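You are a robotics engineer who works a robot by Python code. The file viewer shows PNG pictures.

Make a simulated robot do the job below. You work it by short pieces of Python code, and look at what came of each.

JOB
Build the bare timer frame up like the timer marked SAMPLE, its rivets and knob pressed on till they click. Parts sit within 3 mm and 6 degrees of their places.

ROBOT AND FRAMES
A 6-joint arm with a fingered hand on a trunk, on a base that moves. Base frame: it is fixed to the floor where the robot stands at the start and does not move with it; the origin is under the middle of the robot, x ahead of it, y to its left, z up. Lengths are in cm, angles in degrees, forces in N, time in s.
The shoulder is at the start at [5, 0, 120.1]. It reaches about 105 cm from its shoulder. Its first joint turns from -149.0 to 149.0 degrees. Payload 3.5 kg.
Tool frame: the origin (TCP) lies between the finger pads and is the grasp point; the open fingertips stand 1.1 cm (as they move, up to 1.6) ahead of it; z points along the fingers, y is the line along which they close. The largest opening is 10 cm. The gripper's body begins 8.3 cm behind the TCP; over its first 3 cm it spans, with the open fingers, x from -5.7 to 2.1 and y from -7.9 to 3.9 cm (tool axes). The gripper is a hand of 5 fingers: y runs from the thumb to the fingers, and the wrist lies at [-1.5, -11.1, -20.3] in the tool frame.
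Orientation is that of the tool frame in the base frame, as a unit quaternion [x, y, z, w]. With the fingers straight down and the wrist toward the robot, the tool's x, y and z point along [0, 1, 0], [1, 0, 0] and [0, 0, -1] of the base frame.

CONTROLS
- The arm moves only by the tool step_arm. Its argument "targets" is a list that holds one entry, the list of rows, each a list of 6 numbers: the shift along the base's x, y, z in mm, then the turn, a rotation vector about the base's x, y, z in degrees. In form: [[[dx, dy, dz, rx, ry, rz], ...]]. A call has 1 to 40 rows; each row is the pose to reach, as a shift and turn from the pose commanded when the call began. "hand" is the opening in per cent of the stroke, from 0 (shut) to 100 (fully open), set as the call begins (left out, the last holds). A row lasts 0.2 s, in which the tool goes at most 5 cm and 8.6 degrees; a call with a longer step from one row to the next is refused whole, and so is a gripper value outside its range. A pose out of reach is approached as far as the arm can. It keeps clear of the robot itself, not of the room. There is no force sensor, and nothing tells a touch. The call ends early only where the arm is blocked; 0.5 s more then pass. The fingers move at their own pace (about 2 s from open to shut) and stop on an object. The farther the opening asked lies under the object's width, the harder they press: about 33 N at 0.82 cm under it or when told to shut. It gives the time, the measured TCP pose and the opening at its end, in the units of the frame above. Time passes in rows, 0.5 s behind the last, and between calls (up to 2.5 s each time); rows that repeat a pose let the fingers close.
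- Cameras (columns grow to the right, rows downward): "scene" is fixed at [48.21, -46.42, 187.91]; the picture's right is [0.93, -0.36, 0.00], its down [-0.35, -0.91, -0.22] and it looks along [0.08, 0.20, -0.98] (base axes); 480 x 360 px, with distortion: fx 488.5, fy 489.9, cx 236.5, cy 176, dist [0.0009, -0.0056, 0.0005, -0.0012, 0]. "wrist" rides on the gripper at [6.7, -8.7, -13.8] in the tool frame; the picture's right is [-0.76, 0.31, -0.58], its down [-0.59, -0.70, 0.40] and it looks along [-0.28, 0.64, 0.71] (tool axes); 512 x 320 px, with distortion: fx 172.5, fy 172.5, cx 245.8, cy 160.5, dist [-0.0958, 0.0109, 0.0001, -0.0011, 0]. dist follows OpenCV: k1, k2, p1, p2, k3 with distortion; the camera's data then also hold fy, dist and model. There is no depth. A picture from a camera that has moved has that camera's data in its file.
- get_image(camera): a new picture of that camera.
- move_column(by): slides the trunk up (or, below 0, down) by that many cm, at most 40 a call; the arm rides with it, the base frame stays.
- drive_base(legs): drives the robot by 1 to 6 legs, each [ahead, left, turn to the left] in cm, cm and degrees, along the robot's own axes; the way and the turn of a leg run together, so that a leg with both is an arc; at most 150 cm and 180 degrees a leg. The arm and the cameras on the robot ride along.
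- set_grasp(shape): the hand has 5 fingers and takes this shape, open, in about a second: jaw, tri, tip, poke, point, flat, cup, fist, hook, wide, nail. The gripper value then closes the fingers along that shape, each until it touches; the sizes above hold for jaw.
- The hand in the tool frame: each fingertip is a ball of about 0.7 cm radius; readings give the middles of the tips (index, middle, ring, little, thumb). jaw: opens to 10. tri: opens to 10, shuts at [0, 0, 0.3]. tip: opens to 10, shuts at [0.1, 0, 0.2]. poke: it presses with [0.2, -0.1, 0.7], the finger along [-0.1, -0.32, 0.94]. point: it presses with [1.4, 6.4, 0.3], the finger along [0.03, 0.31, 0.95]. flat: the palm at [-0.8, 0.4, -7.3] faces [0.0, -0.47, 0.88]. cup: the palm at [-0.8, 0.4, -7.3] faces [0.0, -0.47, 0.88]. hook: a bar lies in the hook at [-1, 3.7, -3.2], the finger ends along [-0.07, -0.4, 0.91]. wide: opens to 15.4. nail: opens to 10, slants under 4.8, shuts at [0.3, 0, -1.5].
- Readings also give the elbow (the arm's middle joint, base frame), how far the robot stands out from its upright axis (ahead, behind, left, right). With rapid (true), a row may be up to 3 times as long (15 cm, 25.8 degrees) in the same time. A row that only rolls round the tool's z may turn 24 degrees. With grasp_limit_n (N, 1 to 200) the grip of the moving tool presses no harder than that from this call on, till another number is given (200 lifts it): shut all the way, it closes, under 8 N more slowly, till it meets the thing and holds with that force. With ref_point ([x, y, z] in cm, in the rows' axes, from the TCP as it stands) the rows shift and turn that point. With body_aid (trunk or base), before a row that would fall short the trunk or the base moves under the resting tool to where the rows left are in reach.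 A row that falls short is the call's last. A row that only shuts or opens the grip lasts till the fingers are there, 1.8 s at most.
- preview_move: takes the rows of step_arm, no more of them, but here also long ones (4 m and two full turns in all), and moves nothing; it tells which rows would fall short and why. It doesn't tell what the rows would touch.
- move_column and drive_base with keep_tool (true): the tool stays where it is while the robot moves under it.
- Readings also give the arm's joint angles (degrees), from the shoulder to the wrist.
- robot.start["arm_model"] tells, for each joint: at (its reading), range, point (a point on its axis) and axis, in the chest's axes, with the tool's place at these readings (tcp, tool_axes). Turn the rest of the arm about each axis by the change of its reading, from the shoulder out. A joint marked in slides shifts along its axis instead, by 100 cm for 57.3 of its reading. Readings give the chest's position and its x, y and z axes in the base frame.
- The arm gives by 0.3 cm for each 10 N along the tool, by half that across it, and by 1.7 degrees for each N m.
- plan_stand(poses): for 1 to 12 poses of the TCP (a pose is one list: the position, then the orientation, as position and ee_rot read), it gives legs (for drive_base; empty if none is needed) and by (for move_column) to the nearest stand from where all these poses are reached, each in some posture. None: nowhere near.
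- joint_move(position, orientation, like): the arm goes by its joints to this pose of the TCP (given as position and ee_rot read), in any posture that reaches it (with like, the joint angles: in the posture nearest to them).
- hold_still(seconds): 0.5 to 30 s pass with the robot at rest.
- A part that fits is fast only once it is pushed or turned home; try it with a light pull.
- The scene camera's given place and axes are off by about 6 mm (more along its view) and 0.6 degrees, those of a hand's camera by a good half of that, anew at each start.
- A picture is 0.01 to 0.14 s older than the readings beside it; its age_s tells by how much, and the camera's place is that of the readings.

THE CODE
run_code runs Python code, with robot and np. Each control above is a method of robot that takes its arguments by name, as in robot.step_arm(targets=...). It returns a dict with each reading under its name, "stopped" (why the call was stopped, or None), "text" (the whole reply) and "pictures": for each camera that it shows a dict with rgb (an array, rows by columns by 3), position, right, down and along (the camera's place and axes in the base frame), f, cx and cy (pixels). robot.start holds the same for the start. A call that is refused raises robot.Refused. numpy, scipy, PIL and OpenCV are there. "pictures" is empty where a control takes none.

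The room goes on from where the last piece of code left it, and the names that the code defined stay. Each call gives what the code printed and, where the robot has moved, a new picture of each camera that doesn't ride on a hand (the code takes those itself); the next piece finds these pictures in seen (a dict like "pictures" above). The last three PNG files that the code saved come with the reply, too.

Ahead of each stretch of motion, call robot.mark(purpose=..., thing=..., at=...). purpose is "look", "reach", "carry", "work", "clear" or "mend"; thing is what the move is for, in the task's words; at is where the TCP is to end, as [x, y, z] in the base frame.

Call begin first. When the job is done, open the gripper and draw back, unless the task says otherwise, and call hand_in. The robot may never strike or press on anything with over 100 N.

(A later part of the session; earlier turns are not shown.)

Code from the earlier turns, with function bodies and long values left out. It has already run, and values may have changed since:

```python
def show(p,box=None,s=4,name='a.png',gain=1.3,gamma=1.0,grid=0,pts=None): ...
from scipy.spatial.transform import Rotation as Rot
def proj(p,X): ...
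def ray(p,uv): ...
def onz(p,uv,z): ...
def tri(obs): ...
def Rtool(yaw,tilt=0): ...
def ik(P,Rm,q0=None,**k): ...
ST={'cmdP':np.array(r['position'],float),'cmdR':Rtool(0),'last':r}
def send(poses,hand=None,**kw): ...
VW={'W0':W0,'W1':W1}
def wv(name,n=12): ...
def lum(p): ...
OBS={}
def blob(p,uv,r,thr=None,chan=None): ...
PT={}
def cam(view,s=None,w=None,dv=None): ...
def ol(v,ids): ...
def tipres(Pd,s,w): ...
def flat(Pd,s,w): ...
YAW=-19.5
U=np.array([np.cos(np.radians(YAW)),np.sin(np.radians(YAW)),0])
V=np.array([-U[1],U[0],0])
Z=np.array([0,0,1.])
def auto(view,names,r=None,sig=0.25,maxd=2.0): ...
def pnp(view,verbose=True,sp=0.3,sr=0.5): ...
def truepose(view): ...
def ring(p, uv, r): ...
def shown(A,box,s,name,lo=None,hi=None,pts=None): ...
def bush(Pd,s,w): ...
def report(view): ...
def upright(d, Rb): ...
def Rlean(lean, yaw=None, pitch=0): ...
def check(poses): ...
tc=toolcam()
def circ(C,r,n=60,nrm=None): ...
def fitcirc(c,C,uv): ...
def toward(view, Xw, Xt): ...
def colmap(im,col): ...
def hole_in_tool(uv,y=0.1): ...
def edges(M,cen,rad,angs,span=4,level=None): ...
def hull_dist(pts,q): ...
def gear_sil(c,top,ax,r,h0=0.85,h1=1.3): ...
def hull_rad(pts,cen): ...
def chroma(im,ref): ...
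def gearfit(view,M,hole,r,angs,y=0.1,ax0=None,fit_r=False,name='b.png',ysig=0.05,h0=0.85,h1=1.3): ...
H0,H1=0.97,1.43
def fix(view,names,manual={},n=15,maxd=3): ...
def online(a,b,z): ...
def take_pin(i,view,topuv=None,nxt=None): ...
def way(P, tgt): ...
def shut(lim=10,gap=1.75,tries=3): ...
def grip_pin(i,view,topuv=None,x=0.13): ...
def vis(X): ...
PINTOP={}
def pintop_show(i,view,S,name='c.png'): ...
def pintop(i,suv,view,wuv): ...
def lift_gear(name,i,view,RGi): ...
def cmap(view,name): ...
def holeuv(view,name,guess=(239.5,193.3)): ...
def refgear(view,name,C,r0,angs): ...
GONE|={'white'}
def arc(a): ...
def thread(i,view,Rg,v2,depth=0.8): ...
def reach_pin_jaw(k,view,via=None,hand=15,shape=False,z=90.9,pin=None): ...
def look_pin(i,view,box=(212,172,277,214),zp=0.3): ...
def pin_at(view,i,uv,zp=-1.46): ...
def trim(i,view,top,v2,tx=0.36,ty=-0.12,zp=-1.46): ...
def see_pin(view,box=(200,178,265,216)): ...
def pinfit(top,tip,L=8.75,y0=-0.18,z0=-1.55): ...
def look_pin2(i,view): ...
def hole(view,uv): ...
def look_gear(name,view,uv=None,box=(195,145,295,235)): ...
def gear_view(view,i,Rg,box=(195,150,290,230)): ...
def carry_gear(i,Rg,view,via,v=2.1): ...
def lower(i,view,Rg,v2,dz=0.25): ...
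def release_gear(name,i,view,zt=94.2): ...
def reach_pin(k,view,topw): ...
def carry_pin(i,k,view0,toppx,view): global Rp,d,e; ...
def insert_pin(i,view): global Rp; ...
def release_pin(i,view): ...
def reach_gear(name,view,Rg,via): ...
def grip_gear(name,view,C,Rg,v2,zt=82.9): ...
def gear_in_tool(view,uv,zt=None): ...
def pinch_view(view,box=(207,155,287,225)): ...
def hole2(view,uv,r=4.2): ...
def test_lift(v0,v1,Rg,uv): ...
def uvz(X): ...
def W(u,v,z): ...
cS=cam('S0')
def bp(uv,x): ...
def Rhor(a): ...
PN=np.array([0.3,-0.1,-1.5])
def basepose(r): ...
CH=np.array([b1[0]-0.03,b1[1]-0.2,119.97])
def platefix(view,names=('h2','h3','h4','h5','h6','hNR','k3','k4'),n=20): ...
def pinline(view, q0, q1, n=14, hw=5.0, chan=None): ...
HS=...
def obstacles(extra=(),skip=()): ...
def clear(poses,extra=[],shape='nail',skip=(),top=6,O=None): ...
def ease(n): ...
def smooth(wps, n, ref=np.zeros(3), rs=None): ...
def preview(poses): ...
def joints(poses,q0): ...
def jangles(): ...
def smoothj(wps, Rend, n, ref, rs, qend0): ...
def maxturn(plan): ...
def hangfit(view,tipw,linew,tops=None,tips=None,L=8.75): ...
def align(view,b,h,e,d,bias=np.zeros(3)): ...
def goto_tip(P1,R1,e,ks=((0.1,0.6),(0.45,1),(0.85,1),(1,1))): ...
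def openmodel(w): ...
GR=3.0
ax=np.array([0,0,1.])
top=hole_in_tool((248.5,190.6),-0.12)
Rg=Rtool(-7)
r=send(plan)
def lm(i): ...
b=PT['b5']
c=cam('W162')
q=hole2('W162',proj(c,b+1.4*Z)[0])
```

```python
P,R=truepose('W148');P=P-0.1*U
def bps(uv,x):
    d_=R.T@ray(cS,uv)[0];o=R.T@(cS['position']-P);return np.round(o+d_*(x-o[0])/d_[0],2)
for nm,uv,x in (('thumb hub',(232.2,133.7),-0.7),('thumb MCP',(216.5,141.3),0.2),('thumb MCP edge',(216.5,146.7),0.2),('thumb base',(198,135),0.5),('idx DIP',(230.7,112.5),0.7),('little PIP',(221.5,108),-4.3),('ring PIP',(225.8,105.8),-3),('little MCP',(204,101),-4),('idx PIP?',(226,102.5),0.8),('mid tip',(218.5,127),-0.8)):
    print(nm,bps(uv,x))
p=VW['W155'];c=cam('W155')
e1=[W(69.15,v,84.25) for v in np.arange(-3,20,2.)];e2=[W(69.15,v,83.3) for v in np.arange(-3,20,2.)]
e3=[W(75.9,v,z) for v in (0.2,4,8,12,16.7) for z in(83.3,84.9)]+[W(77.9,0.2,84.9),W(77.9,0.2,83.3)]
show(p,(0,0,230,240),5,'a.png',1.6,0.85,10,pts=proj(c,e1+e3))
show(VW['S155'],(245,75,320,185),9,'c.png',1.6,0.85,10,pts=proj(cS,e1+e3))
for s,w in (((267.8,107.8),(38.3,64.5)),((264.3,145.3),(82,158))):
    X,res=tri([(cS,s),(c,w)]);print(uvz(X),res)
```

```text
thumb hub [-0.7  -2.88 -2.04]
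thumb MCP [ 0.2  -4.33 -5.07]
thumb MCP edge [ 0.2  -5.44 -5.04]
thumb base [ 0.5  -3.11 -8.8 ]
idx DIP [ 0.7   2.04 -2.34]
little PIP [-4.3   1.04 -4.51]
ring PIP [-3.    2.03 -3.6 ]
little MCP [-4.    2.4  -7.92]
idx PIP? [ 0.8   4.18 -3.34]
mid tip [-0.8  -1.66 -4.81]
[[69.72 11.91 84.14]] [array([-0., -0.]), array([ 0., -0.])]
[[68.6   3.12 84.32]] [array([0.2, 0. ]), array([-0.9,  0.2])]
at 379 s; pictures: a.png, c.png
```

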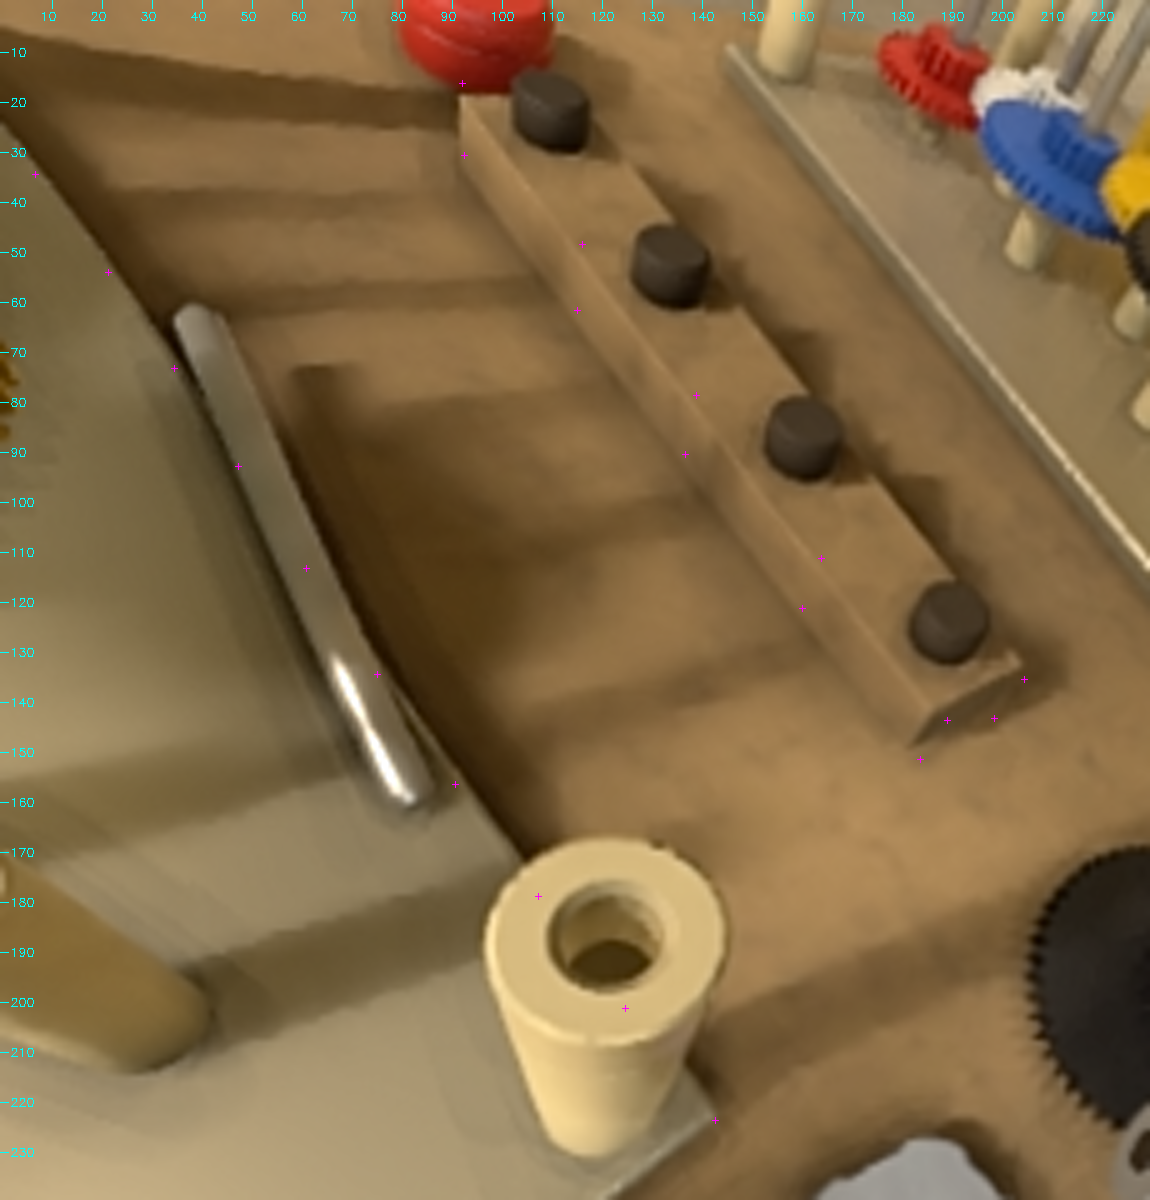

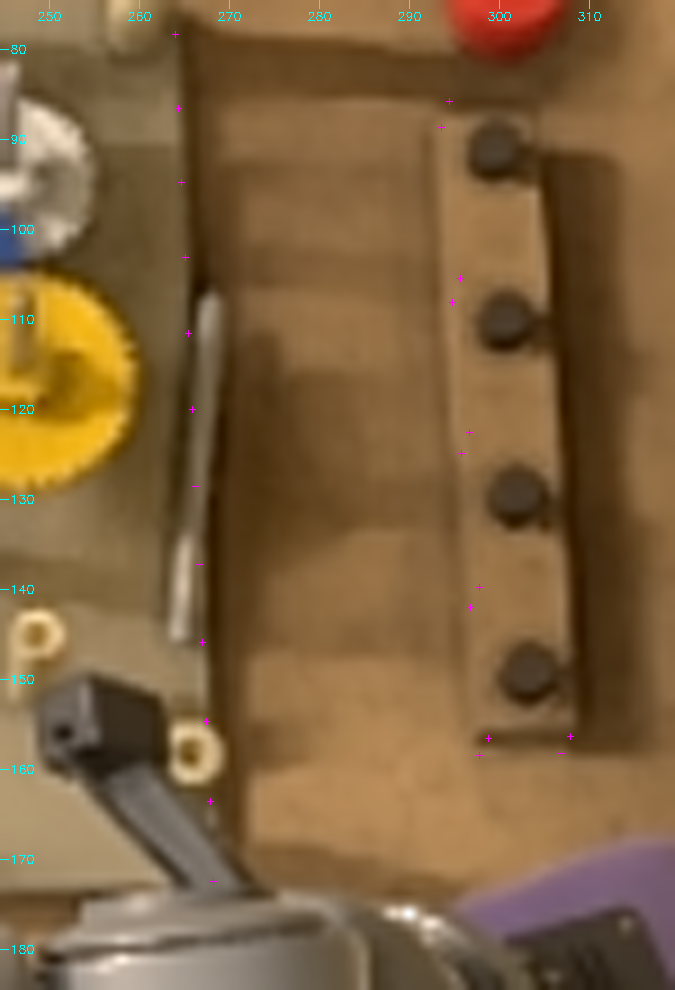

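```python
HS['nail']=[((0.5,0.5,-1.6),0.65),((0.5,1.85,-2.45),0.65),((0.55,3.1,-3.5),0.8),((0.7,3.4,-5.4),0.85),((0.9,3.5,-7.3),1.05),((0.25,-0.95,-1.5),0.78),((0.2,-1.9,-1.75),0.8),((0.05,-2.9,-2.05),1.0),((-0.1,-3.8,-3.6),0.85),((-0.3,-4.6,-5.1),1.2),((0.3,-3.8,-7.5),1.8),
 ((0.4,2,-8.3),2),((0.4,-1,-9.8),2),((0.2,-4,-11.5),2.3),((-3.6,1.8,-8.3),2.2),((-3.6,-1.5,-10),2.2),((-1.5,-7,-15),4.2),((-1.5,-11.1,-20.3),5.5),((6.8,-8.9,-14.6),2.2),((4,-9.5,-16),1.5),((-1.0,2.0,-3.2),0.85),((-0.9,-0.6,-3.6),0.8),((-0.9,2.8,-5.4),0.9),((-2.6,1.8,-3.7),0.85),((-2.4,-0.8,-4.3),0.8),((-2.6,2.4,-5.6),0.9),((-3.9,0.9,-4.6),0.85),((-3.5,-1.3,-5.3),0.75)]
HS['n24']=openmodel(2.4);HS['n15']=openmodel(1.3)
_ob=obstacles
def obstacles(extra=(),skip=()):
    O=_ob(extra,skip)
    if 'base' in O: O['base']=('b',(58.45,69.2,-3,20.2,84.05))
    if 'rrack' in O: O['rrack']=('b',(75.7,77.95,0.4,16.6,84.9))
    return O
def mind(P,R,shape,O,extra=[]):
    S_=HS[shape]+list(extra);C=np.array([s[0] for s in S_],float);rr=np.array([s[1] for s in S_]);X=P+C@R.T;X=np.c_[X@U,X@V,X[:,2]];best=(9,'')
    for n,o in O.items():
        if o[0]=='c': dh=np.hypot(X[:,0]-o[1][0],X[:,1]-o[1][1])-o[2];dz=X[:,2]-o[1][2]
        else:
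            b=o[1];du=np.maximum(b[0]-X[:,0],X[:,0]-b[1]);dv=np.maximum(b[2]-X[:,1],X[:,1]-b[3]);dh=np.hypot(np.maximum(du,0),np.maximum(dv,0))+np.minimum(np.maximum(du,dv),0);dz=X[:,2]-b[4]
        dd=(np.hypot(np.maximum(dh,0),np.maximum(dz,0))+np.minimum(np.maximum(dh,dz),0)-rr).min()
        if dd<best[0]: best=(dd,n)
    return best
O=obstacles(skip=('tray','table'))
for a in (-90,-60,-45,-30,-15,0,15,30,45,60,75,90):
    Rr=Rtool(YAW+a);print('y heading',a,'from U; slide',ik(W(72.5,7,82.6),Rr,q0=[10,80,0,10,0,-50,0],chest=CH)[0][3].round(1))
    for v in (0,3,6,9,12,15):
        print('   v',v,[ '%.1f %s'%mind(W(u,v,84.12)-Rr@PN,Rr,'n15',O) for u in (71,71.75,72.5,73.25,74)])
```

```text
y heading -90 from U; slide 19.6
   v 0 ['-1.9 pNR', '-2.6 pNR', '-2.4 pNR', '-1.7 pNR', '-0.9 pNR']
   v 3 ['0.2 pNR', '0.1 pNR', '0.1 pNR', '0.3 pNR', '0.7 pNR']
   v 6 ['-0.6 yellow', '0.0 yellow', '0.7 yellow', '1.4 yellow', '0.9 rrack']
   v 9 ['-1.4 yellow', '-0.7 yellow', '0.1 yellow', '0.8 yellow', '0.9 rrack']
   v 12 ['-0.5 yellow', '0.0 yellow', '0.6 yellow', '1.3 yellow', '0.9 rrack']
   v 15 ['-0.5 white', '-0.1 pFR', '-0.1 pFR', '0.1 pFR', '0.5 pFR']
y heading -60 from U; slide 16.4
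   v 0 ['-1.2 pNR', '-1.4 pNR', '-1.4 pNR', '-1.2 pNR', '-0.7 pNR']
   v 3 ['-1.6 pNR', '-1.2 pNR', '-0.6 pNR', '0.1 pNR', '-0.4 rrack']
   v 6 ['-0.4 base', '-0.1 base', '0.5 base', '0.4 rrack', '-0.4 rrack']
   v 9 ['-0.7 yellow', '-0.3 yellow', '0.4 yellow', '0.1 r3', '-0.5 r3']
   v 12 ['-0.4 base', '-0.1 base', '0.5 base', '0.4 rrack', '-0.4 rrack']
   v 15 ['-1.6 pFR', '-1.1 pFR', '-0.3 pFR', '0.4 rrack', '-0.4 rrack']
y heading -45 from U; slide 14.8
   v 0 ['-1.5 pNR', '-1.6 pNR', '-1.6 pNR', '-1.3 pNR', '-0.7 pNR']
   v 3 ['-1.3 pNR', '-0.6 pNR', '-0.0 base', '-0.1 rrack', '-0.6 rrack']
   v 6 ['-1.4 yellow', '-0.6 yellow', '-0.0 base', '-0.1 rrack', '-0.6 rrack']
   v 9 ['-0.5 base', '-0.4 base', '-0.0 base', '-0.5 r3', '-0.6 rrack']
   v 12 ['-0.5 base', '-0.4 base', '-0.0 base', '-0.1 rrack', '-0.6 rrack']
   v 15 ['-1.0 pFR', '-0.7 pFR', '-0.6 pFR', '-0.1 rrack', '-0.6 rrack']
y heading -30 from U; slide 13.4
   v 0 ['-1.6 pNR', '-1.5 pNR', '-1.2 pNR', '-0.7 pNR', '-0.0 pNR']
   v 3 ['-0.6 pNR', '-0.5 pNR', '-0.4 r4', '-0.6 r4', '-0.7 r4']
   v 6 ['-1.4 yellow', '-1.2 yellow', '-0.4 yellow', '-0.5 rrack', '-0.6 rrack']
   v 9 ['-1.0 yellow', '-0.5 yellow', '-0.3 base', '-0.5 rrack', '-0.6 rrack']
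   v 12 ['-0.5 base', '-0.4 base', '-0.4 r2', '-0.6 r2', '-0.8 r2']
   v 15 ['-0.5 base', '-0.4 base', '-0.3 base', '-0.5 rrack', '-0.6 rrack']
y heading -15 from U; slide 12.4
   v 0 ['-1.1 pNR', '-0.8 pNR', '-0.4 base', '-0.0 base', '0.1 rrack']
   v 3 ['-1.1 pNR', '-0.8 pNR', '-0.5 r4', '-0.6 rrack', '-0.6 r4']
   v 6 ['-1.4 yellow', '-0.9 yellow', '-0.4 base', '-0.6 rrack', '-0.6 rrack']
   v 9 ['-1.4 yellow', '-1.4 yellow', '-0.7 yellow', '-0.6 rrack', '-0.6 rrack']
   v 12 ['-0.5 base', '-0.4 base', '-0.5 r2', '-0.6 rrack', '-0.7 r2']
   v 15 ['-0.5 base', '-0.4 base', '-0.4 base', '-0.6 rrack', '-0.6 rrack']
y heading 0 from U; slide 11.7
   v 0 ['-0.5 base', '-0.6 pNR', '-0.6 pNR', '-0.6 pNR', '-0.4 rrack']
   v 3 ['-1.0 pNR', '-0.4 base', '-0.4 base', '-0.6 rrack', '-1.2 r4']
   v 6 ['-0.5 base', '-0.4 base', '-0.6 r3', '-0.6 rrack', '-1.0 r3']
   v 9 ['-1.4 yellow', '-1.4 yellow', '-0.8 yellow', '-0.6 rrack', '-0.6 r3']
   v 12 ['-0.7 yellow', '-0.4 base', '-0.4 base', '-0.6 rrack', '-1.2 r2']
   v 15 ['-0.5 white', '-0.4 base', '-0.6 r1', '-0.6 rrack', '-1.0 r1']
y heading 15 from U; slide 11.5
   v 0 ['-1.4 pNR', '-1.6 pNR', '-1.8 pNR', '-1.2 pNR', '-0.6 rrack']
   v 3 ['-0.5 base', '-0.4 base', '-0.4 base', '-0.6 rrack', '-0.8 r4']
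   v 6 ['-0.5 base', '-0.4 base', '-0.4 base', '-0.6 rrack', '-0.8 r3']
   v 9 ['-1.4 yellow', '-0.9 yellow', '-0.5 r2', '-0.6 rrack', '-0.6 r3']
   v 12 ['-1.4 yellow', '-0.8 yellow', '-0.4 base', '-0.6 rrack', '-0.7 r2']
   v 15 ['-0.5 base', '-0.4 base', '-0.4 base', '-0.6 rrack', '-0.8 r1']
y heading 30 from U; slide 11.8
   v 0 ['-2.2 pNR', '-2.1 pNR', '-1.4 pNR', '-0.6 pNR', '-0.6 rrack']
   v 3 ['-0.5 base', '-0.4 base', '-0.6 r4', '-0.6 r4', '-0.6 r4']
   v 6 ['-0.5 base', '-0.4 base', '-0.2 rrack', '-0.8 r3', '-1.2 r3']
   v 9 ['-0.5 base', '-0.4 base', '-0.2 rrack', '-0.6 r2', '-0.6 r2']
   v 12 ['-1.4 yellow', '-0.6 yellow', '-0.6 r2', '-0.7 r2', '-0.7 r2']
   v 15 ['-0.5 base', '-0.4 base', '-0.2 rrack', '-0.8 r1', '-1.2 r1']
y heading 45 from U; slide 12.6
   v 0 ['-1.8 pNR', '-1.3 pNR', '-0.6 pNR', '-0.4 r4', '-0.8 r4']
   v 3 ['-0.8 pNR', '-0.6 pNR', '-0.3 r4', '-0.4 r4', '-0.6 rrack']
   v 6 ['-0.4 base', '-0.3 base', '-0.6 r3', '-0.6 r3', '-0.7 r3']
   v 9 ['-0.4 base', '-0.3 base', '-0.1 rrack', '-0.4 r2', '-0.8 r2']
   v 12 ['-0.5 yellow', '-0.3 base', '-0.3 r2', '-0.4 r2', '-0.6 rrack']
   v 15 ['-0.4 base', '-0.3 base', '-0.6 r1', '-0.6 r1', '-0.7 r1']
y heading 60 from U; slide 13.8
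   v 0 ['-0.9 pNR', '-0.3 pNR', '-0.3 r4', '-0.5 r4', '-1.1 r4']
   v 3 ['-0.7 pNR', '-0.1 pNR', '0.1 rrack', '-0.3 rrack', '-0.3 rrack']
   v 6 ['-0.3 base', '0.0 r3', '-0.6 r3', '-0.6 r3', '-0.5 r3']
   v 9 ['-0.3 base', '0.2 r2', '-0.3 r2', '-0.5 r2', '-1.1 r2']
   v 12 ['-0.3 base', '0.2 r2', '0.1 rrack', '-0.3 rrack', '-0.3 rrack']
   v 15 ['-0.3 base', '0.0 r1', '-0.6 r1', '-0.6 r1', '-0.5 r1']
y heading 75 from U; slide 15.2
   v 0 ['0.0 pNR', '0.2 r4', '-0.5 r4', '-0.6 r4', '-0.6 r4']
   v 3 ['-0.2 pNR', '0.4 rrack', '0.3 rrack', '-0.1 r4', '-0.3 r4']
   v 6 ['0.3 base', '0.2 r3', '0.2 r3', '-0.1 rrack', '-0.3 rrack']
   v 9 ['0.3 base', '0.2 r2', '-0.5 r2', '-0.7 r2', '-0.7 r2']
   v 12 ['0.3 base', '0.4 rrack', '0.3 rrack', '-0.1 r2', '-0.3 r2']
   v 15 ['0.3 base', '0.2 r1', '0.2 r1', '-0.0 r1', '0.0 rrack']
y heading 90 from U; slide 16.8
   v 0 ['0.3 pNR', '0.2 r4', '0.2 r4', '-0.4 r4', '-0.6 r4']
   v 3 ['0.6 pNR', '0.7 rrack', '0.1 r3', '-0.4 r3', '-0.6 r3']
   v 6 ['0.8 r3', '0.4 r3', '0.2 r3', '-0.1 r3', '-0.3 r3']
   v 9 ['0.6 r2', '0.2 r2', '0.1 r2', '-0.4 r2', '-0.6 r2']
   v 12 ['1.1 base', '0.7 rrack', '0.2 r1', '-0.4 r1', '-0.6 r1']
   v 15 ['0.6 pFR', '0.4 r1', '0.2 r1', '-0.0 r1', '-0.3 r1']
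at 379 s; pictures: none, as the robot has not moved
```

```python
def openmodel(w):
    k=w/2.4;out=[];kk=min(k,1.2)
    sh={0:(-0.2,1.45,0.2),1:(-0.1,1.1,0.0),2:(0,0.8,-0.2),3:(0,0.4,0),5:(-0.05,-1.1,0),6:(0,-1.1,0),7:(0,-1.05,0),8:(0,-0.8,0),9:(0,-0.45,0)}
    sh2={20:(0,0.6,0.1),21:(0,0.2,0.5),22:(0,0.3,0),23:(0,0.6,0.2),24:(0,0.1,0.6),26:(0,0.4,0.4),27:(0,0.1,0.7)}
    for i,(C,r_) in enumerate(HS['nail']): out.append((np.array(C)+k*np.array(sh.get(i,(0,0,0)))+kk*np.array(sh2.get(i,(0,0,0))),r_))
    return out
for w in (5,10,15,20,24,30,35,40): HS['n%d'%w]=openmodel(w/10)
O=obstacles(skip=('tray','table','base'))
def Ryl(a,lean=0,pitch=0):
    # pinch line a degrees from U; lean>0 moves the wrist toward -x; pitch>0 raises the thumb side
    Rr=Rtool(YAW+a);return Rr@Rot.from_euler('y',lean,degrees=True).as_matrix()@Rot.from_euler('x',pitch,degrees=True).as_matrix()
print(Ryl(90,10)@[0,0,-1],Ryl(90,0,10)@[0,-1,0])
for a,w,C in ((112,'n35',(69.15,7.4)),(108,'n35',(69.15,7.4)),(105,'n40',(69.15,7.4)),(105,'n24',(69.0,7.4)),(100,'n15',(68.9,7.4)),(95,'n5',(68.8,7.4)),(90,'n5',(68.8,7.4))):
    for lean in(0,5):
        Rr=Ryl(a,lean);P=W(*C,84.87)-Rr@PN;print(a,w,lean,[ '%.2f %s'%mind(P+h*Z,Rr,w,O) for h in(0,1.5,3,5,8)],ik(P,Rr,q0=[10,80,0,16,40,-70,-90],chest=CH)[0].round(0))
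O=obstacles(skip=('b6',))
for pit in (5,15,25):
    dd=np.array([np.cos(np.radians(pit)),0,np.sin(np.radians(pit))])
    for a in (-10,0,10,20,30):
        Rr=upright(dd,Rhor(a));print(pit,a,['%.2f %s'%mind(PT['b6']+(4.4-ins)*Z-Rr@np.array([0.35,-0.15,-1.05]),Rr,w,O) for ins,w in((0,'n5'),(1,'n5'),(1,'n15'),(1.6,'n15'))])
```

```text
[ 0.16 -0.06  0.98] [-0.33 -0.93  0.17]
112 n35 0 ['0.23 yellow', '0.31 yellow', '0.37 yellow', '1.43 yellow', '2.81 pin4'] [   6.   78.    0.   17.   37.  -85. -104.]
112 n35 5 ['0.36 yellow', '0.36 yellow', '0.36 yellow', '1.41 yellow', '2.81 pin4'] [   6.   78.    0.   18.   36.  -89. -101.]
108 n35 0 ['0.51 yellow', '0.55 yellow', '0.56 yellow', '1.53 yellow', '3.01 pin4'] [   6.   78.    0.   17.   37.  -83. -101.]
108 n35 5 ['0.54 yellow', '0.54 yellow', '0.54 yellow', '1.51 yellow', '2.99 pin4'] [  6.  78.   0.  18.  37. -87. -98.]
105 n40 0 ['0.73 yellow', '0.79 yellow', '0.79 yellow', '1.63 yellow', '3.24 pin4'] [  6.  78.   0.  17.  38. -81. -99.]
105 n40 5 ['0.76 yellow', '0.76 yellow', '0.76 yellow', '1.60 yellow', '3.21 pin4'] [  6.  78.   0.  18.  37. -85. -96.]
105 n24 0 ['0.43 yellow', '0.43 yellow', '0.45 yellow', '1.55 yellow', '2.90 pin4'] [  6.  78.   0.  17.  38. -81. -99.]
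105 n24 5 ['0.44 yellow', '0.44 yellow', '0.44 yellow', '1.54 yellow', '2.89 pin4'] [  6.  78.   0.  18.  37. -85. -96.]
100 n15 0 ['0.46 yellow', '0.46 yellow', '0.47 yellow', '1.62 yellow', '2.92 pin4'] [  6.  78.   0.  16.  38. -78. -95.]
100 n15 5 ['0.47 yellow', '0.47 yellow', '0.47 yellow', '1.63 yellow', '2.92 pin4'] [  6.  78.   0.  17.  38. -82. -92.]
95 n5 0 ['0.45 yellow', '0.45 yellow', '0.48 yellow', '1.70 yellow', '2.93 pin4'] [  6.  77.   0.  15.  38. -75. -91.]
95 n5 5 ['0.48 yellow', '0.48 yellow', '0.48 yellow', '1.71 yellow', '2.93 pin4'] [  6.  78.   0.  16.  38. -79. -88.]
90 n5 0 ['0.55 yellow', '0.55 yellow', '0.55 yellow', '1.73 yellow', '3.00 pin4'] [  6.  77.   0.  15.  38. -72. -87.]
90 n5 5 ['0.56 yellow', '0.56 yellow', '0.56 yellow', '1.75 yellow', '3.01 pin4'] [  6.  77.   0.  16.  38. -76. -84.]
5 -10 ['-0.46 pin5', '-0.46 pin5', '-0.24 pin5', '-0.66 pNL']
5 0 ['-0.91 pin5', '-1.01 pin5', '-0.96 pNL', '-1.40 pNL']
5 10 ['-0.27 pin5', '-1.04 pNL', '-1.04 pNL', '-1.58 pNL']
5 20 ['0.27 pNL', '-0.47 pNL', '-0.47 pNL', '-0.69 pNL']
5 30 ['0.33 pNL', '-0.34 pNL', '-0.34 pNL', '-0.56 pNL']
15 -10 ['-0.30 pin5', '-0.42 pin5', '-0.22 pin5', '-0.22 pin5']
15 0 ['-0.47 pin5', '-1.04 pin5', '-0.78 pin5', '-0.78 pin5']
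15 10 ['-0.21 pin5', '-0.31 pin5', '-0.34 pin5', '-0.55 pNL']
15 20 ['0.46 pin5', '0.36 pNL', '0.36 pNL', '-0.13 pNL']
15 30 ['1.16 pin5', '0.63 pNL', '0.63 pNL', '0.10 pNL']
25 -10 ['0.08 pin5', '-0.33 pin5', '-0.15 pin5', '-0.15 pin5']
25 0 ['-0.05 pin5', '-1.02 pin5', '-0.81 pin5', '-0.81 pin5']
25 10 ['0.05 pin5', '-0.40 pin5', '-0.46 pin5', '-0.46 pin5']
25 20 ['0.54 pin5', '0.32 pin5', '0.27 pin5', '0.27 pin5']
25 30 ['1.18 pin5', '1.02 pNR', '0.74 pNR', '0.55 pNR']
at 379 s; pictures: none, as the robot has not moved
```

```python
A2=W(68.57,3.12,84.3);B2=W(69.71,11.87,84.3);M2=(A2+B2)/2;print(uvz(M2))
Rq=Ryl(107);PN4=np.array([0.2,-0.05,-1.4])
Gh=M2+0.5*U+1.55*Z
plan=smooth(([W(66,5.5,96.6),W(70.2,7.2,94),Gh+3.5*Z+0.3*U,Gh],Rq),24,PN4,[0.4,0.92,1,1])
clear(plan,shape='n40',top=8);preview(plan)
robot.mark(purpose='mend',thing='axle pin lying on the frame base',at=[float(x) for x in M2-0.9*Z])
assert maxturn(plan)<8.5
r=send(plan,hand=40,grasp_limit_n=200);print(r['fingertips'])
P,R=fix('W163',[n for n in ['pFL','pFR','b6','pNL','sFL','sFR','r1','r2','r3'] if vis(PT[n])],n=20);c=cam('W163');p=VW['W163']
show(p,(0,0,512,320),2,'a.png',1.4,0.9,20,pts=proj(c,[PT[n] for n in ['pFL','pFR','b6','pNL','pNR','t3','t4']]))
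show(p,(190,135,300,245),10,'b.png',1.8,0.85,10,pts=np.r_[proj(c,[A2+(B2-A2)*k for k in np.linspace(0,1,5)]),proj(tc,p['tips'][[0,4]])])
print(uvz(P+p['tips'][[0,4]]@R.T))
```

```text
[[69.14  7.5  84.3 ]]
max step 1.09 max turn 10.0
[('yellow', (1.01, 23, (0.6, 4.4, -3.8))), ('base', (1.02, 23, (0.2, 2.9, -1.3))), ('tray', (1.77, 23, (0.2, 2.9, -1.3))), ('pin4', (1.93, 23, (0.4, 2.0, -8.3))), ('white', (2.0, 23, (0.6, 4.4, -3.8))), ('blue', (2.29, 23, (0.6, 4.4, -3.8))), ('yellowP', (2.55, 23, (0.7, 4.1, -5.4))), ('pin5', (2.58, 1, (0.2, -2.8, -1.5)))]
every row is in reach
fingertips at the last pose, as now bent (base frame): [[68.4, -14.3, 85.9], [69.2, -17.5, 87.7], [70.8, -18.0, 88.5], [71.7, -18.1, 89.3], [68.2, -18.3, 85.9]]
Traceback (most recent call last):
  File "code231", line 7, in <module>
    assert maxturn(plan)<8.5
           ^^^^^^^^^^^^^^^^^
AssertionError
at 379 s; pictures: scene
```

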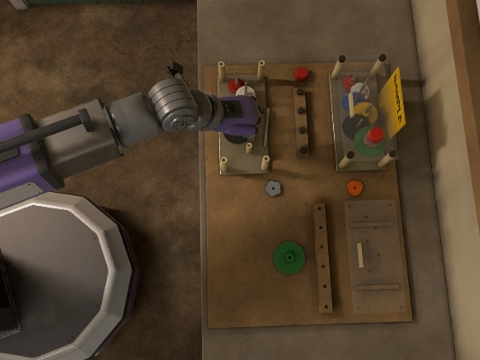

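```python
plan=smooth(([W(66,5.5,96.6),W(70.4,7.2,94),Gh+3.5*Z+0.5*U,Gh],Rq),24,PN4,[0.3,0.72,1,1])
clear(plan,shape='n40',top=8)
assert maxturn(plan)<8.5
r=send(plan,hand=40,grasp_limit_n=200);print(r['fingertips'])
P,R=fix('W163',[n for n in ['pFL','pFR','b6','pNL','sFL','sFR','r1','r2','r3'] if vis(PT[n])],n=20);c=cam('W163');p=VW['W163']
show(p,(0,0,512,320),2,'a.png',1.4,0.9,20,pts=proj(c,[PT[n] for n in ['pFL','pFR','b6','pNL','pNR','t3','t4']]))
show(p,(190,135,300,245),10,'b.png',1.8,0.85,10,pts=np.r_[proj(c,[A2+(B2-A2)*k for k in np.linspace(0,1,5)]),proj(tc,p['tips'][[0,4]])])
print(uvz(P+p['tips'][[0,4]]@R.T))
```

```text
max step 1.11 max turn 6.8
[('yellow', (1.01, 23, (0.6, 4.4, -3.8))), ('base', (1.02, 23, (0.2, 2.9, -1.3))), ('tray', (1.77, 23, (0.2, 2.9, -1.3))), ('pin4', (1.93, 23, (0.4, 2.0, -8.3))), ('white', (2.0, 23, (0.6, 4.4, -3.8))), ('blue', (2.29, 23, (0.6, 4.4, -3.8))), ('yellowP', (2.55, 23, (0.7, 4.1, -5.4))), ('pin5', (2.57, 2, (0.2, -2.8, -1.5)))]
t 385.0 pos [ 68.35 -16.41  84.45] err [ 0.   -0.27  0.  ] rot [ 0.35  0.45 -0.59] w 3.97 stopped None
[[0.27, 2.7, -1.34], [-0.76, -1.07, -3.29], [-2.33, -1.56, -4.05], [-3.29, -1.54, -4.91], [0.25, -2.72, -1.36]]
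W163 dv [-0.08 -0.11  0.02  0.01  0.02 -0.63] sd [0.02 0.04 0.04 0.1  0.1  0.12] rms 0.5
{'pFL': (-0.1, 0.1), 'pFR': (0.8, 0.8), 'b6': (-0.3, -0.3)}
W163 true [ 68.4  -16.28  84.52] true-cmd [ 0.05 -0.14  0.07] rot [ 0.3   0.42 -1.15] read-cmd [ 0.   -0.27  0.  ]
[[68.93 10.01 85.88]
 [70.43  4.8  85.87]]
at 385 s; pictures: scene, a.png, b.png
```

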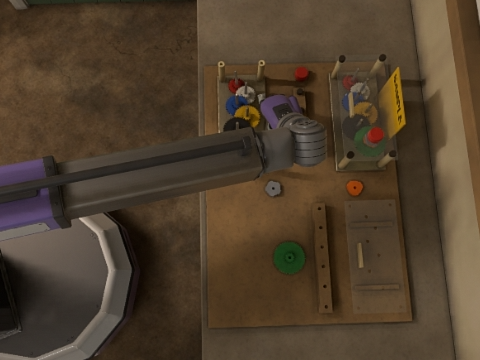

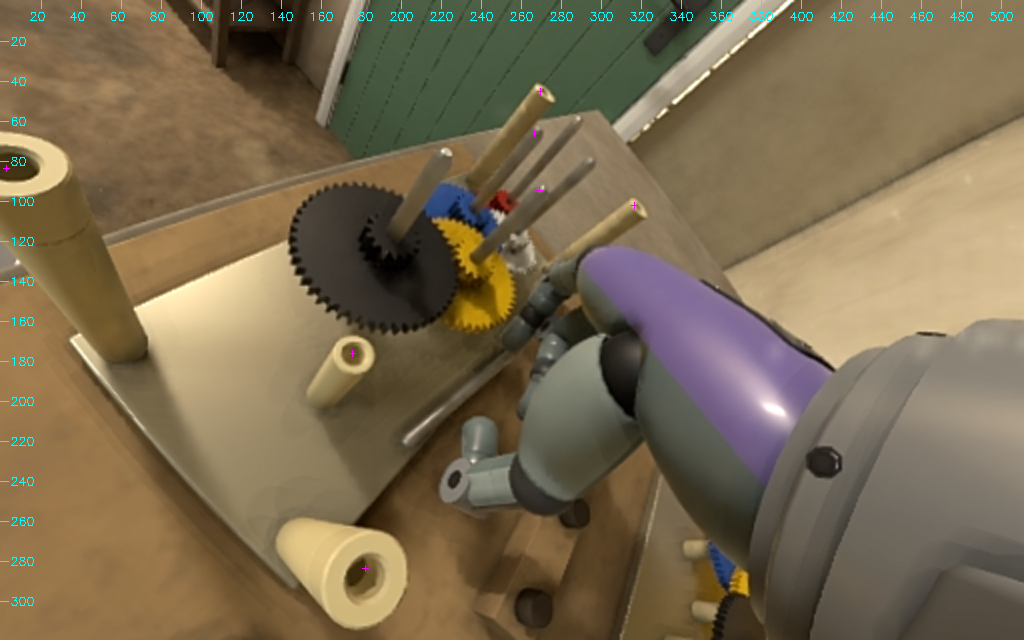

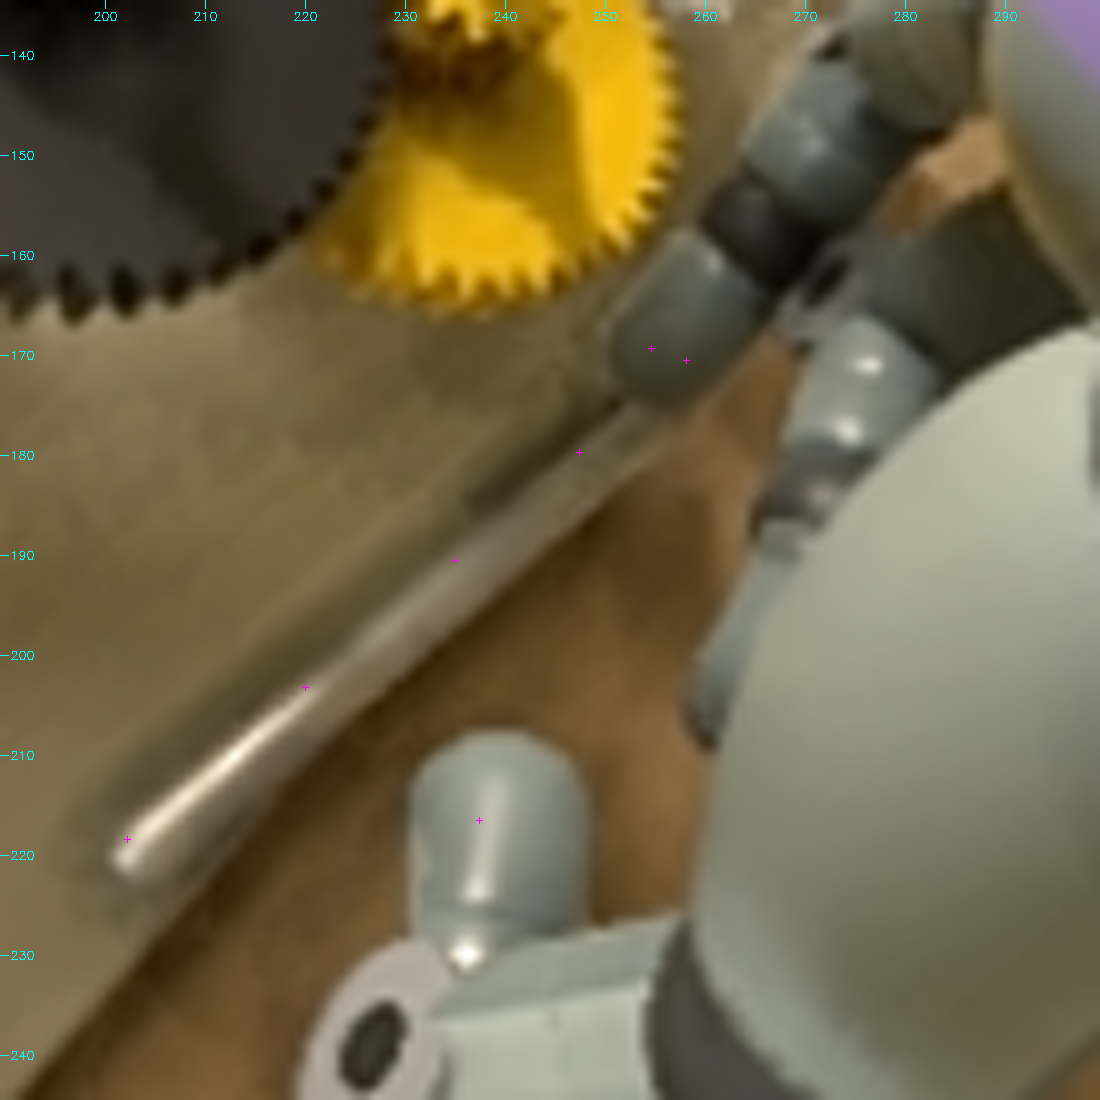

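```python
P0=ST['cmdP'].copy();P1=P0+W(-0.70,0.05,0);P1[2]=83.47
r=send([(P0+W(-0.3,0,-0.05),Rq),(P0+W(-0.65,0.05,-0.25),Rq),(P1+0.35*Z,Rq),(P1+0.08*Z,Rq),(P1,Rq)]);print(r['fingertips'])
def cview(view,box=(190,135,300,245),pts=()):
    p=wv(view,20);c=cam(view)
    for n,rr in (('pFL',0.5),('pFR',0.5),('b6',0.5),('pNR',0.62)):
        q0=proj(c,PT[n])[0]
        if 10<q0[0]<500 and 10<q0[1]<305 and vis(PT[n]) and n not in GONE:
            q=blob(p,q0,max(2.6,172*rr/np.linalg.norm(PT[n]-c['position'])))
            if np.linalg.norm(q-q0)<8: OBS[(view,n)]=(q,0.4 if n!='pNR' else 1.5)
    pnp(view,sp=0.1,sr=0.3);P,R=report(view);c=cam(view)
    show(p,box,10,'b.png',1.8,0.85,10,pts=np.r_[proj(c,list(pts)+[W(69.2,v,84.05) for v in(0,2,4)]),proj(tc,p['tips'][[0,4]])]);print(uvz(P+p['tips'][[0,4]]@R.T));return P,R
P,R=cview('W164',pts=[A2+(B2-A2)*k for k in np.linspace(0,1,5)])
```

```text
t 386.3 pos [ 67.91 -16.05  83.5 ] err [ 0.2  -0.19  0.03] rot [ 0.35  0.45 -0.59] w 3.97 stopped None
[[0.27, 2.7, -1.34], [-0.76, -1.07, -3.29], [-2.33, -1.56, -4.05], [-3.29, -1.54, -4.91], [0.09, -2.73, -1.32]]
W164 dv [-0.07  0.    0.04  0.09  0.03 -0.48] sd [0.03 0.04 0.05 0.18 0.23 0.12] rms 0.78
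{'pFL': (0.0, -0.0), 'pFR': (0.4, 0.2), 'b6': (-0.5, -0.0), 'pNR': (1.9, -0.9)}
W164 true [ 67.74 -15.94  83.48] true-cmd [ 0.03 -0.08  0.01] rot [ 0.44  0.46 -0.95] read-cmd [ 0.2  -0.19  0.03]
[[68.18 10.1  84.85]
 [69.86  4.93 84.79]]
at 386 s; pictures: scene, b.png
```

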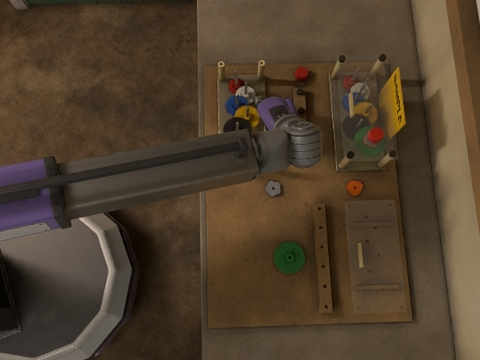

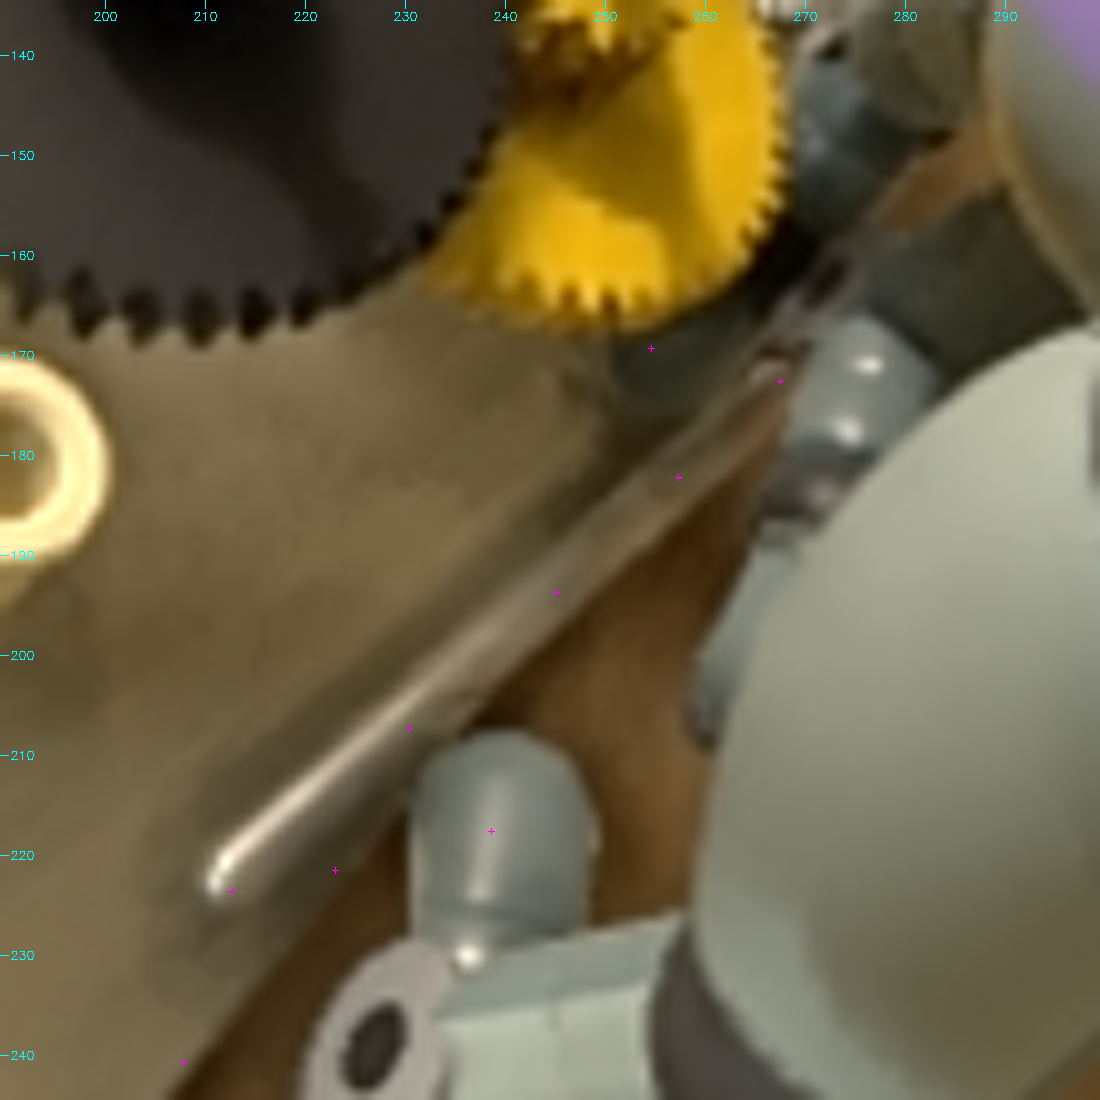

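```python
Gc=ST['cmdP']+ST['cmdR']@PN
def at(Gc,a): 
    Rr=Ryl(a);return (Gc-Rr@PN,Rr)
Gc=Gc+W(-0.08,0,-0.05)
r=send([at(Gc,106),at(Gc,104),at(Gc,102)],hand=16,grasp_limit_n=5);print(r['fingertips'])
P,R=cview('W165',pts=[M2])
```

```text
t 387.4 pos [ 67.64 -16.09  83.44] err [ 0.   -0.23  0.02] rot [ 0.15  0.56 -0.52] w 1.96 stopped None
[[0.35, 1.7, -1.42], [-0.76, -1.07, -3.29], [-2.33, -1.56, -4.05], [-3.29, -1.54, -4.91], [0.32, -1.79, -1.49]]
W165 dv [ 0.04 -0.05  0.06  0.2  -0.13 -0.32] sd [0.04 0.06 0.06 0.23 0.25 0.13] rms 0.21
{'pFL': (0.0, 0.3), 'pFR': (0.4, -0.2), 'b6': (-0.1, 0.0)}
W165 true [ 67.71 -16.25  83.58] true-cmd [ 0.07 -0.39  0.16] rot [ 0.28  0.33 -0.58] read-cmd [ 0.   -0.23  0.02]
[[68.58  8.87 85.01]
 [69.3   5.46 85.07]]
at 387 s; pictures: scene, b.png
```

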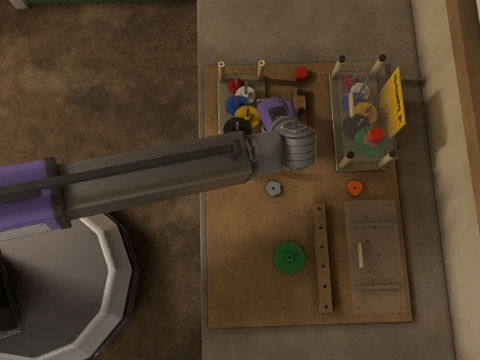

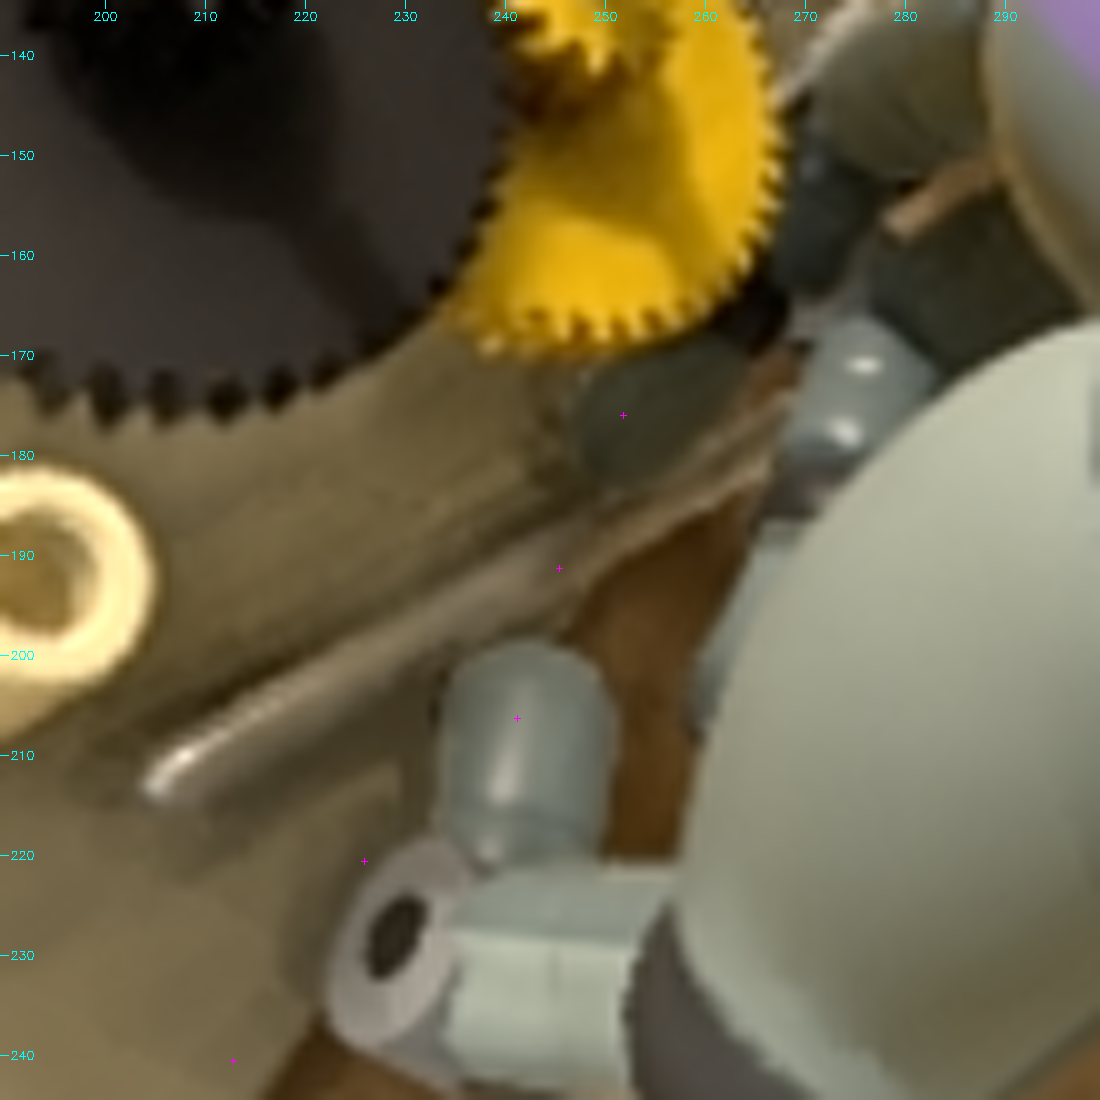

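```python
c=cam('W165');E=onz(c,[(205.3,212.7),(232,197.5),(245,190.5),(264,180)],84.3);print(uvz(E))
dd=E[2]-E[0];dd/=np.linalg.norm(dd);Mm=E[0]+4.25*dd;print('mid',uvz(Mm),'heading',np.degrees(np.arctan2(dd@V,dd@U)),'in tool',R.T@(Mm-P))
```

```text
[[67.29  3.18 84.3 ]
 [68.38  5.94 84.3 ]
 [69.05  7.53 84.3 ]
 [70.24 10.38 84.3 ]]
mid [[68.89  7.12 84.3 ]] heading 67.87236964613454 in tool [ 0.4  -0.08 -0.71]
at 387 s; pictures: none, as the robot has not moved
```

```python
Gc=Gc+W(0.03,0,-0.15)
r=send([at(Gc,101),at(Gc,99),at(Gc,97),at(Gc,96)],hand=7,grasp_limit_n=5);print(r['fingertips'])
P,R=cview('W166',pts=[M2])
```

```text
t 388.8 pos [ 67.79 -16.12  83.36] err [ 0.12 -0.22  0.09] rot [ 0.07  0.57 -0.39] w 0.38 stopped None
[[0.48, 0.9, -1.6], [-0.78, -1.43, -3.97], [-2.43, -1.94, -4.77], [-3.17, -1.69, -5.63], [0.26, -0.92, -1.54]]
W166 dv [-0.02 -0.01  0.14  0.44 -0.1  -0.42] sd [0.04 0.06 0.07 0.27 0.24 0.13] rms 0.25
{'pFL': (0.3, 0.2), 'pFR': (0.1, -0.4), 'b6': (-0.2, 0.0)}
W166 true [ 67.85 -16.19  83.38] true-cmd [ 0.18 -0.28  0.11] rot [ 0.45  0.31 -0.66] read-cmd [ 0.12 -0.22  0.09]
[[68.82  8.24 84.99]
 [69.2   6.44 84.91]]
at 389 s; pictures: scene, b.png
```

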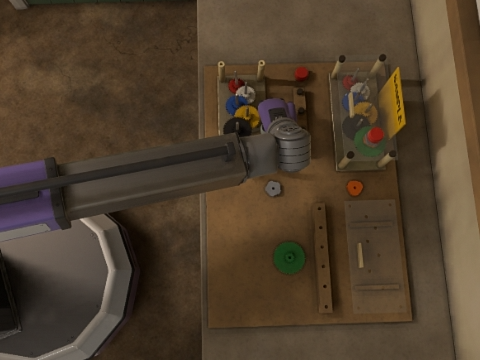

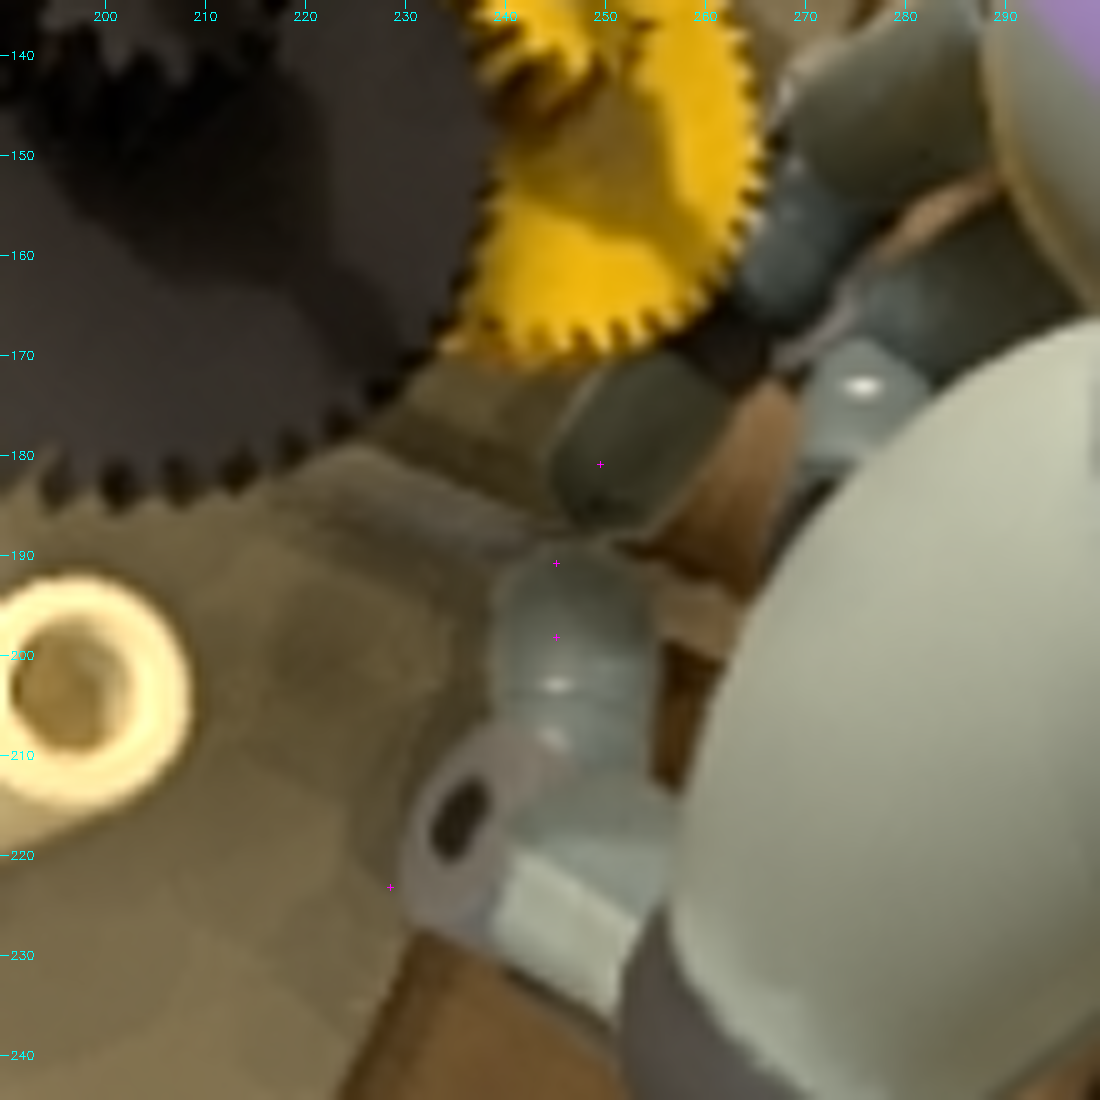

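```python
Gc=Gc+W(-0.05,0,-0.2)
r=send([at(Gc,96),at(Gc,96)])
r=send([at(Gc,96)]*4,hand=0,grasp_limit_n=5);print(r['fingertips'])
P,R=cview('W167',pts=[M2])
show(VW['W167'],(190,145,290,235),11,'b.png',2.2,0.85,10,pts=proj(tc,[(x,-0.1,-1.1) for x in (-1,0.3,2,3.5,4.7)]))
```

```text
t 389.7 pos [ 67.75 -16.13  83.31] err [ 0.13 -0.24  0.24] rot [ 0.07  0.57 -0.39] w 0.69 stopped None
t 391.1 pos [ 67.73 -16.1   83.26] err [ 0.11 -0.21  0.19] rot [-0.05  0.58 -0.28] w 0.03 stopped None
[[0.39, 0.62, -1.6], [-0.9, -1.49, -4.15], [-2.25, -1.86, -4.75], [-3.19, -1.71, -5.69], [0.11, -0.89, -1.61]]
W167 dv [-0.07 -0.02  0.06  0.34 -0.17 -1.05] sd [0.04 0.05 0.06 0.25 0.25 0.13] rms 0.2
{'pFL': (0.1, 0.2), 'pFR': (0.4, -0.1), 'b6': (-0.2, -0.1)}
W167 true [ 67.71 -15.99  83.29] true-cmd [ 0.09 -0.11  0.22] rot [ 0.26  0.28 -1.36] read-cmd [ 0.11 -0.21  0.19]
[[68.73  8.11 84.89]
 [69.14  6.63 84.9 ]]
at 391 s; pictures: scene, b.png
```

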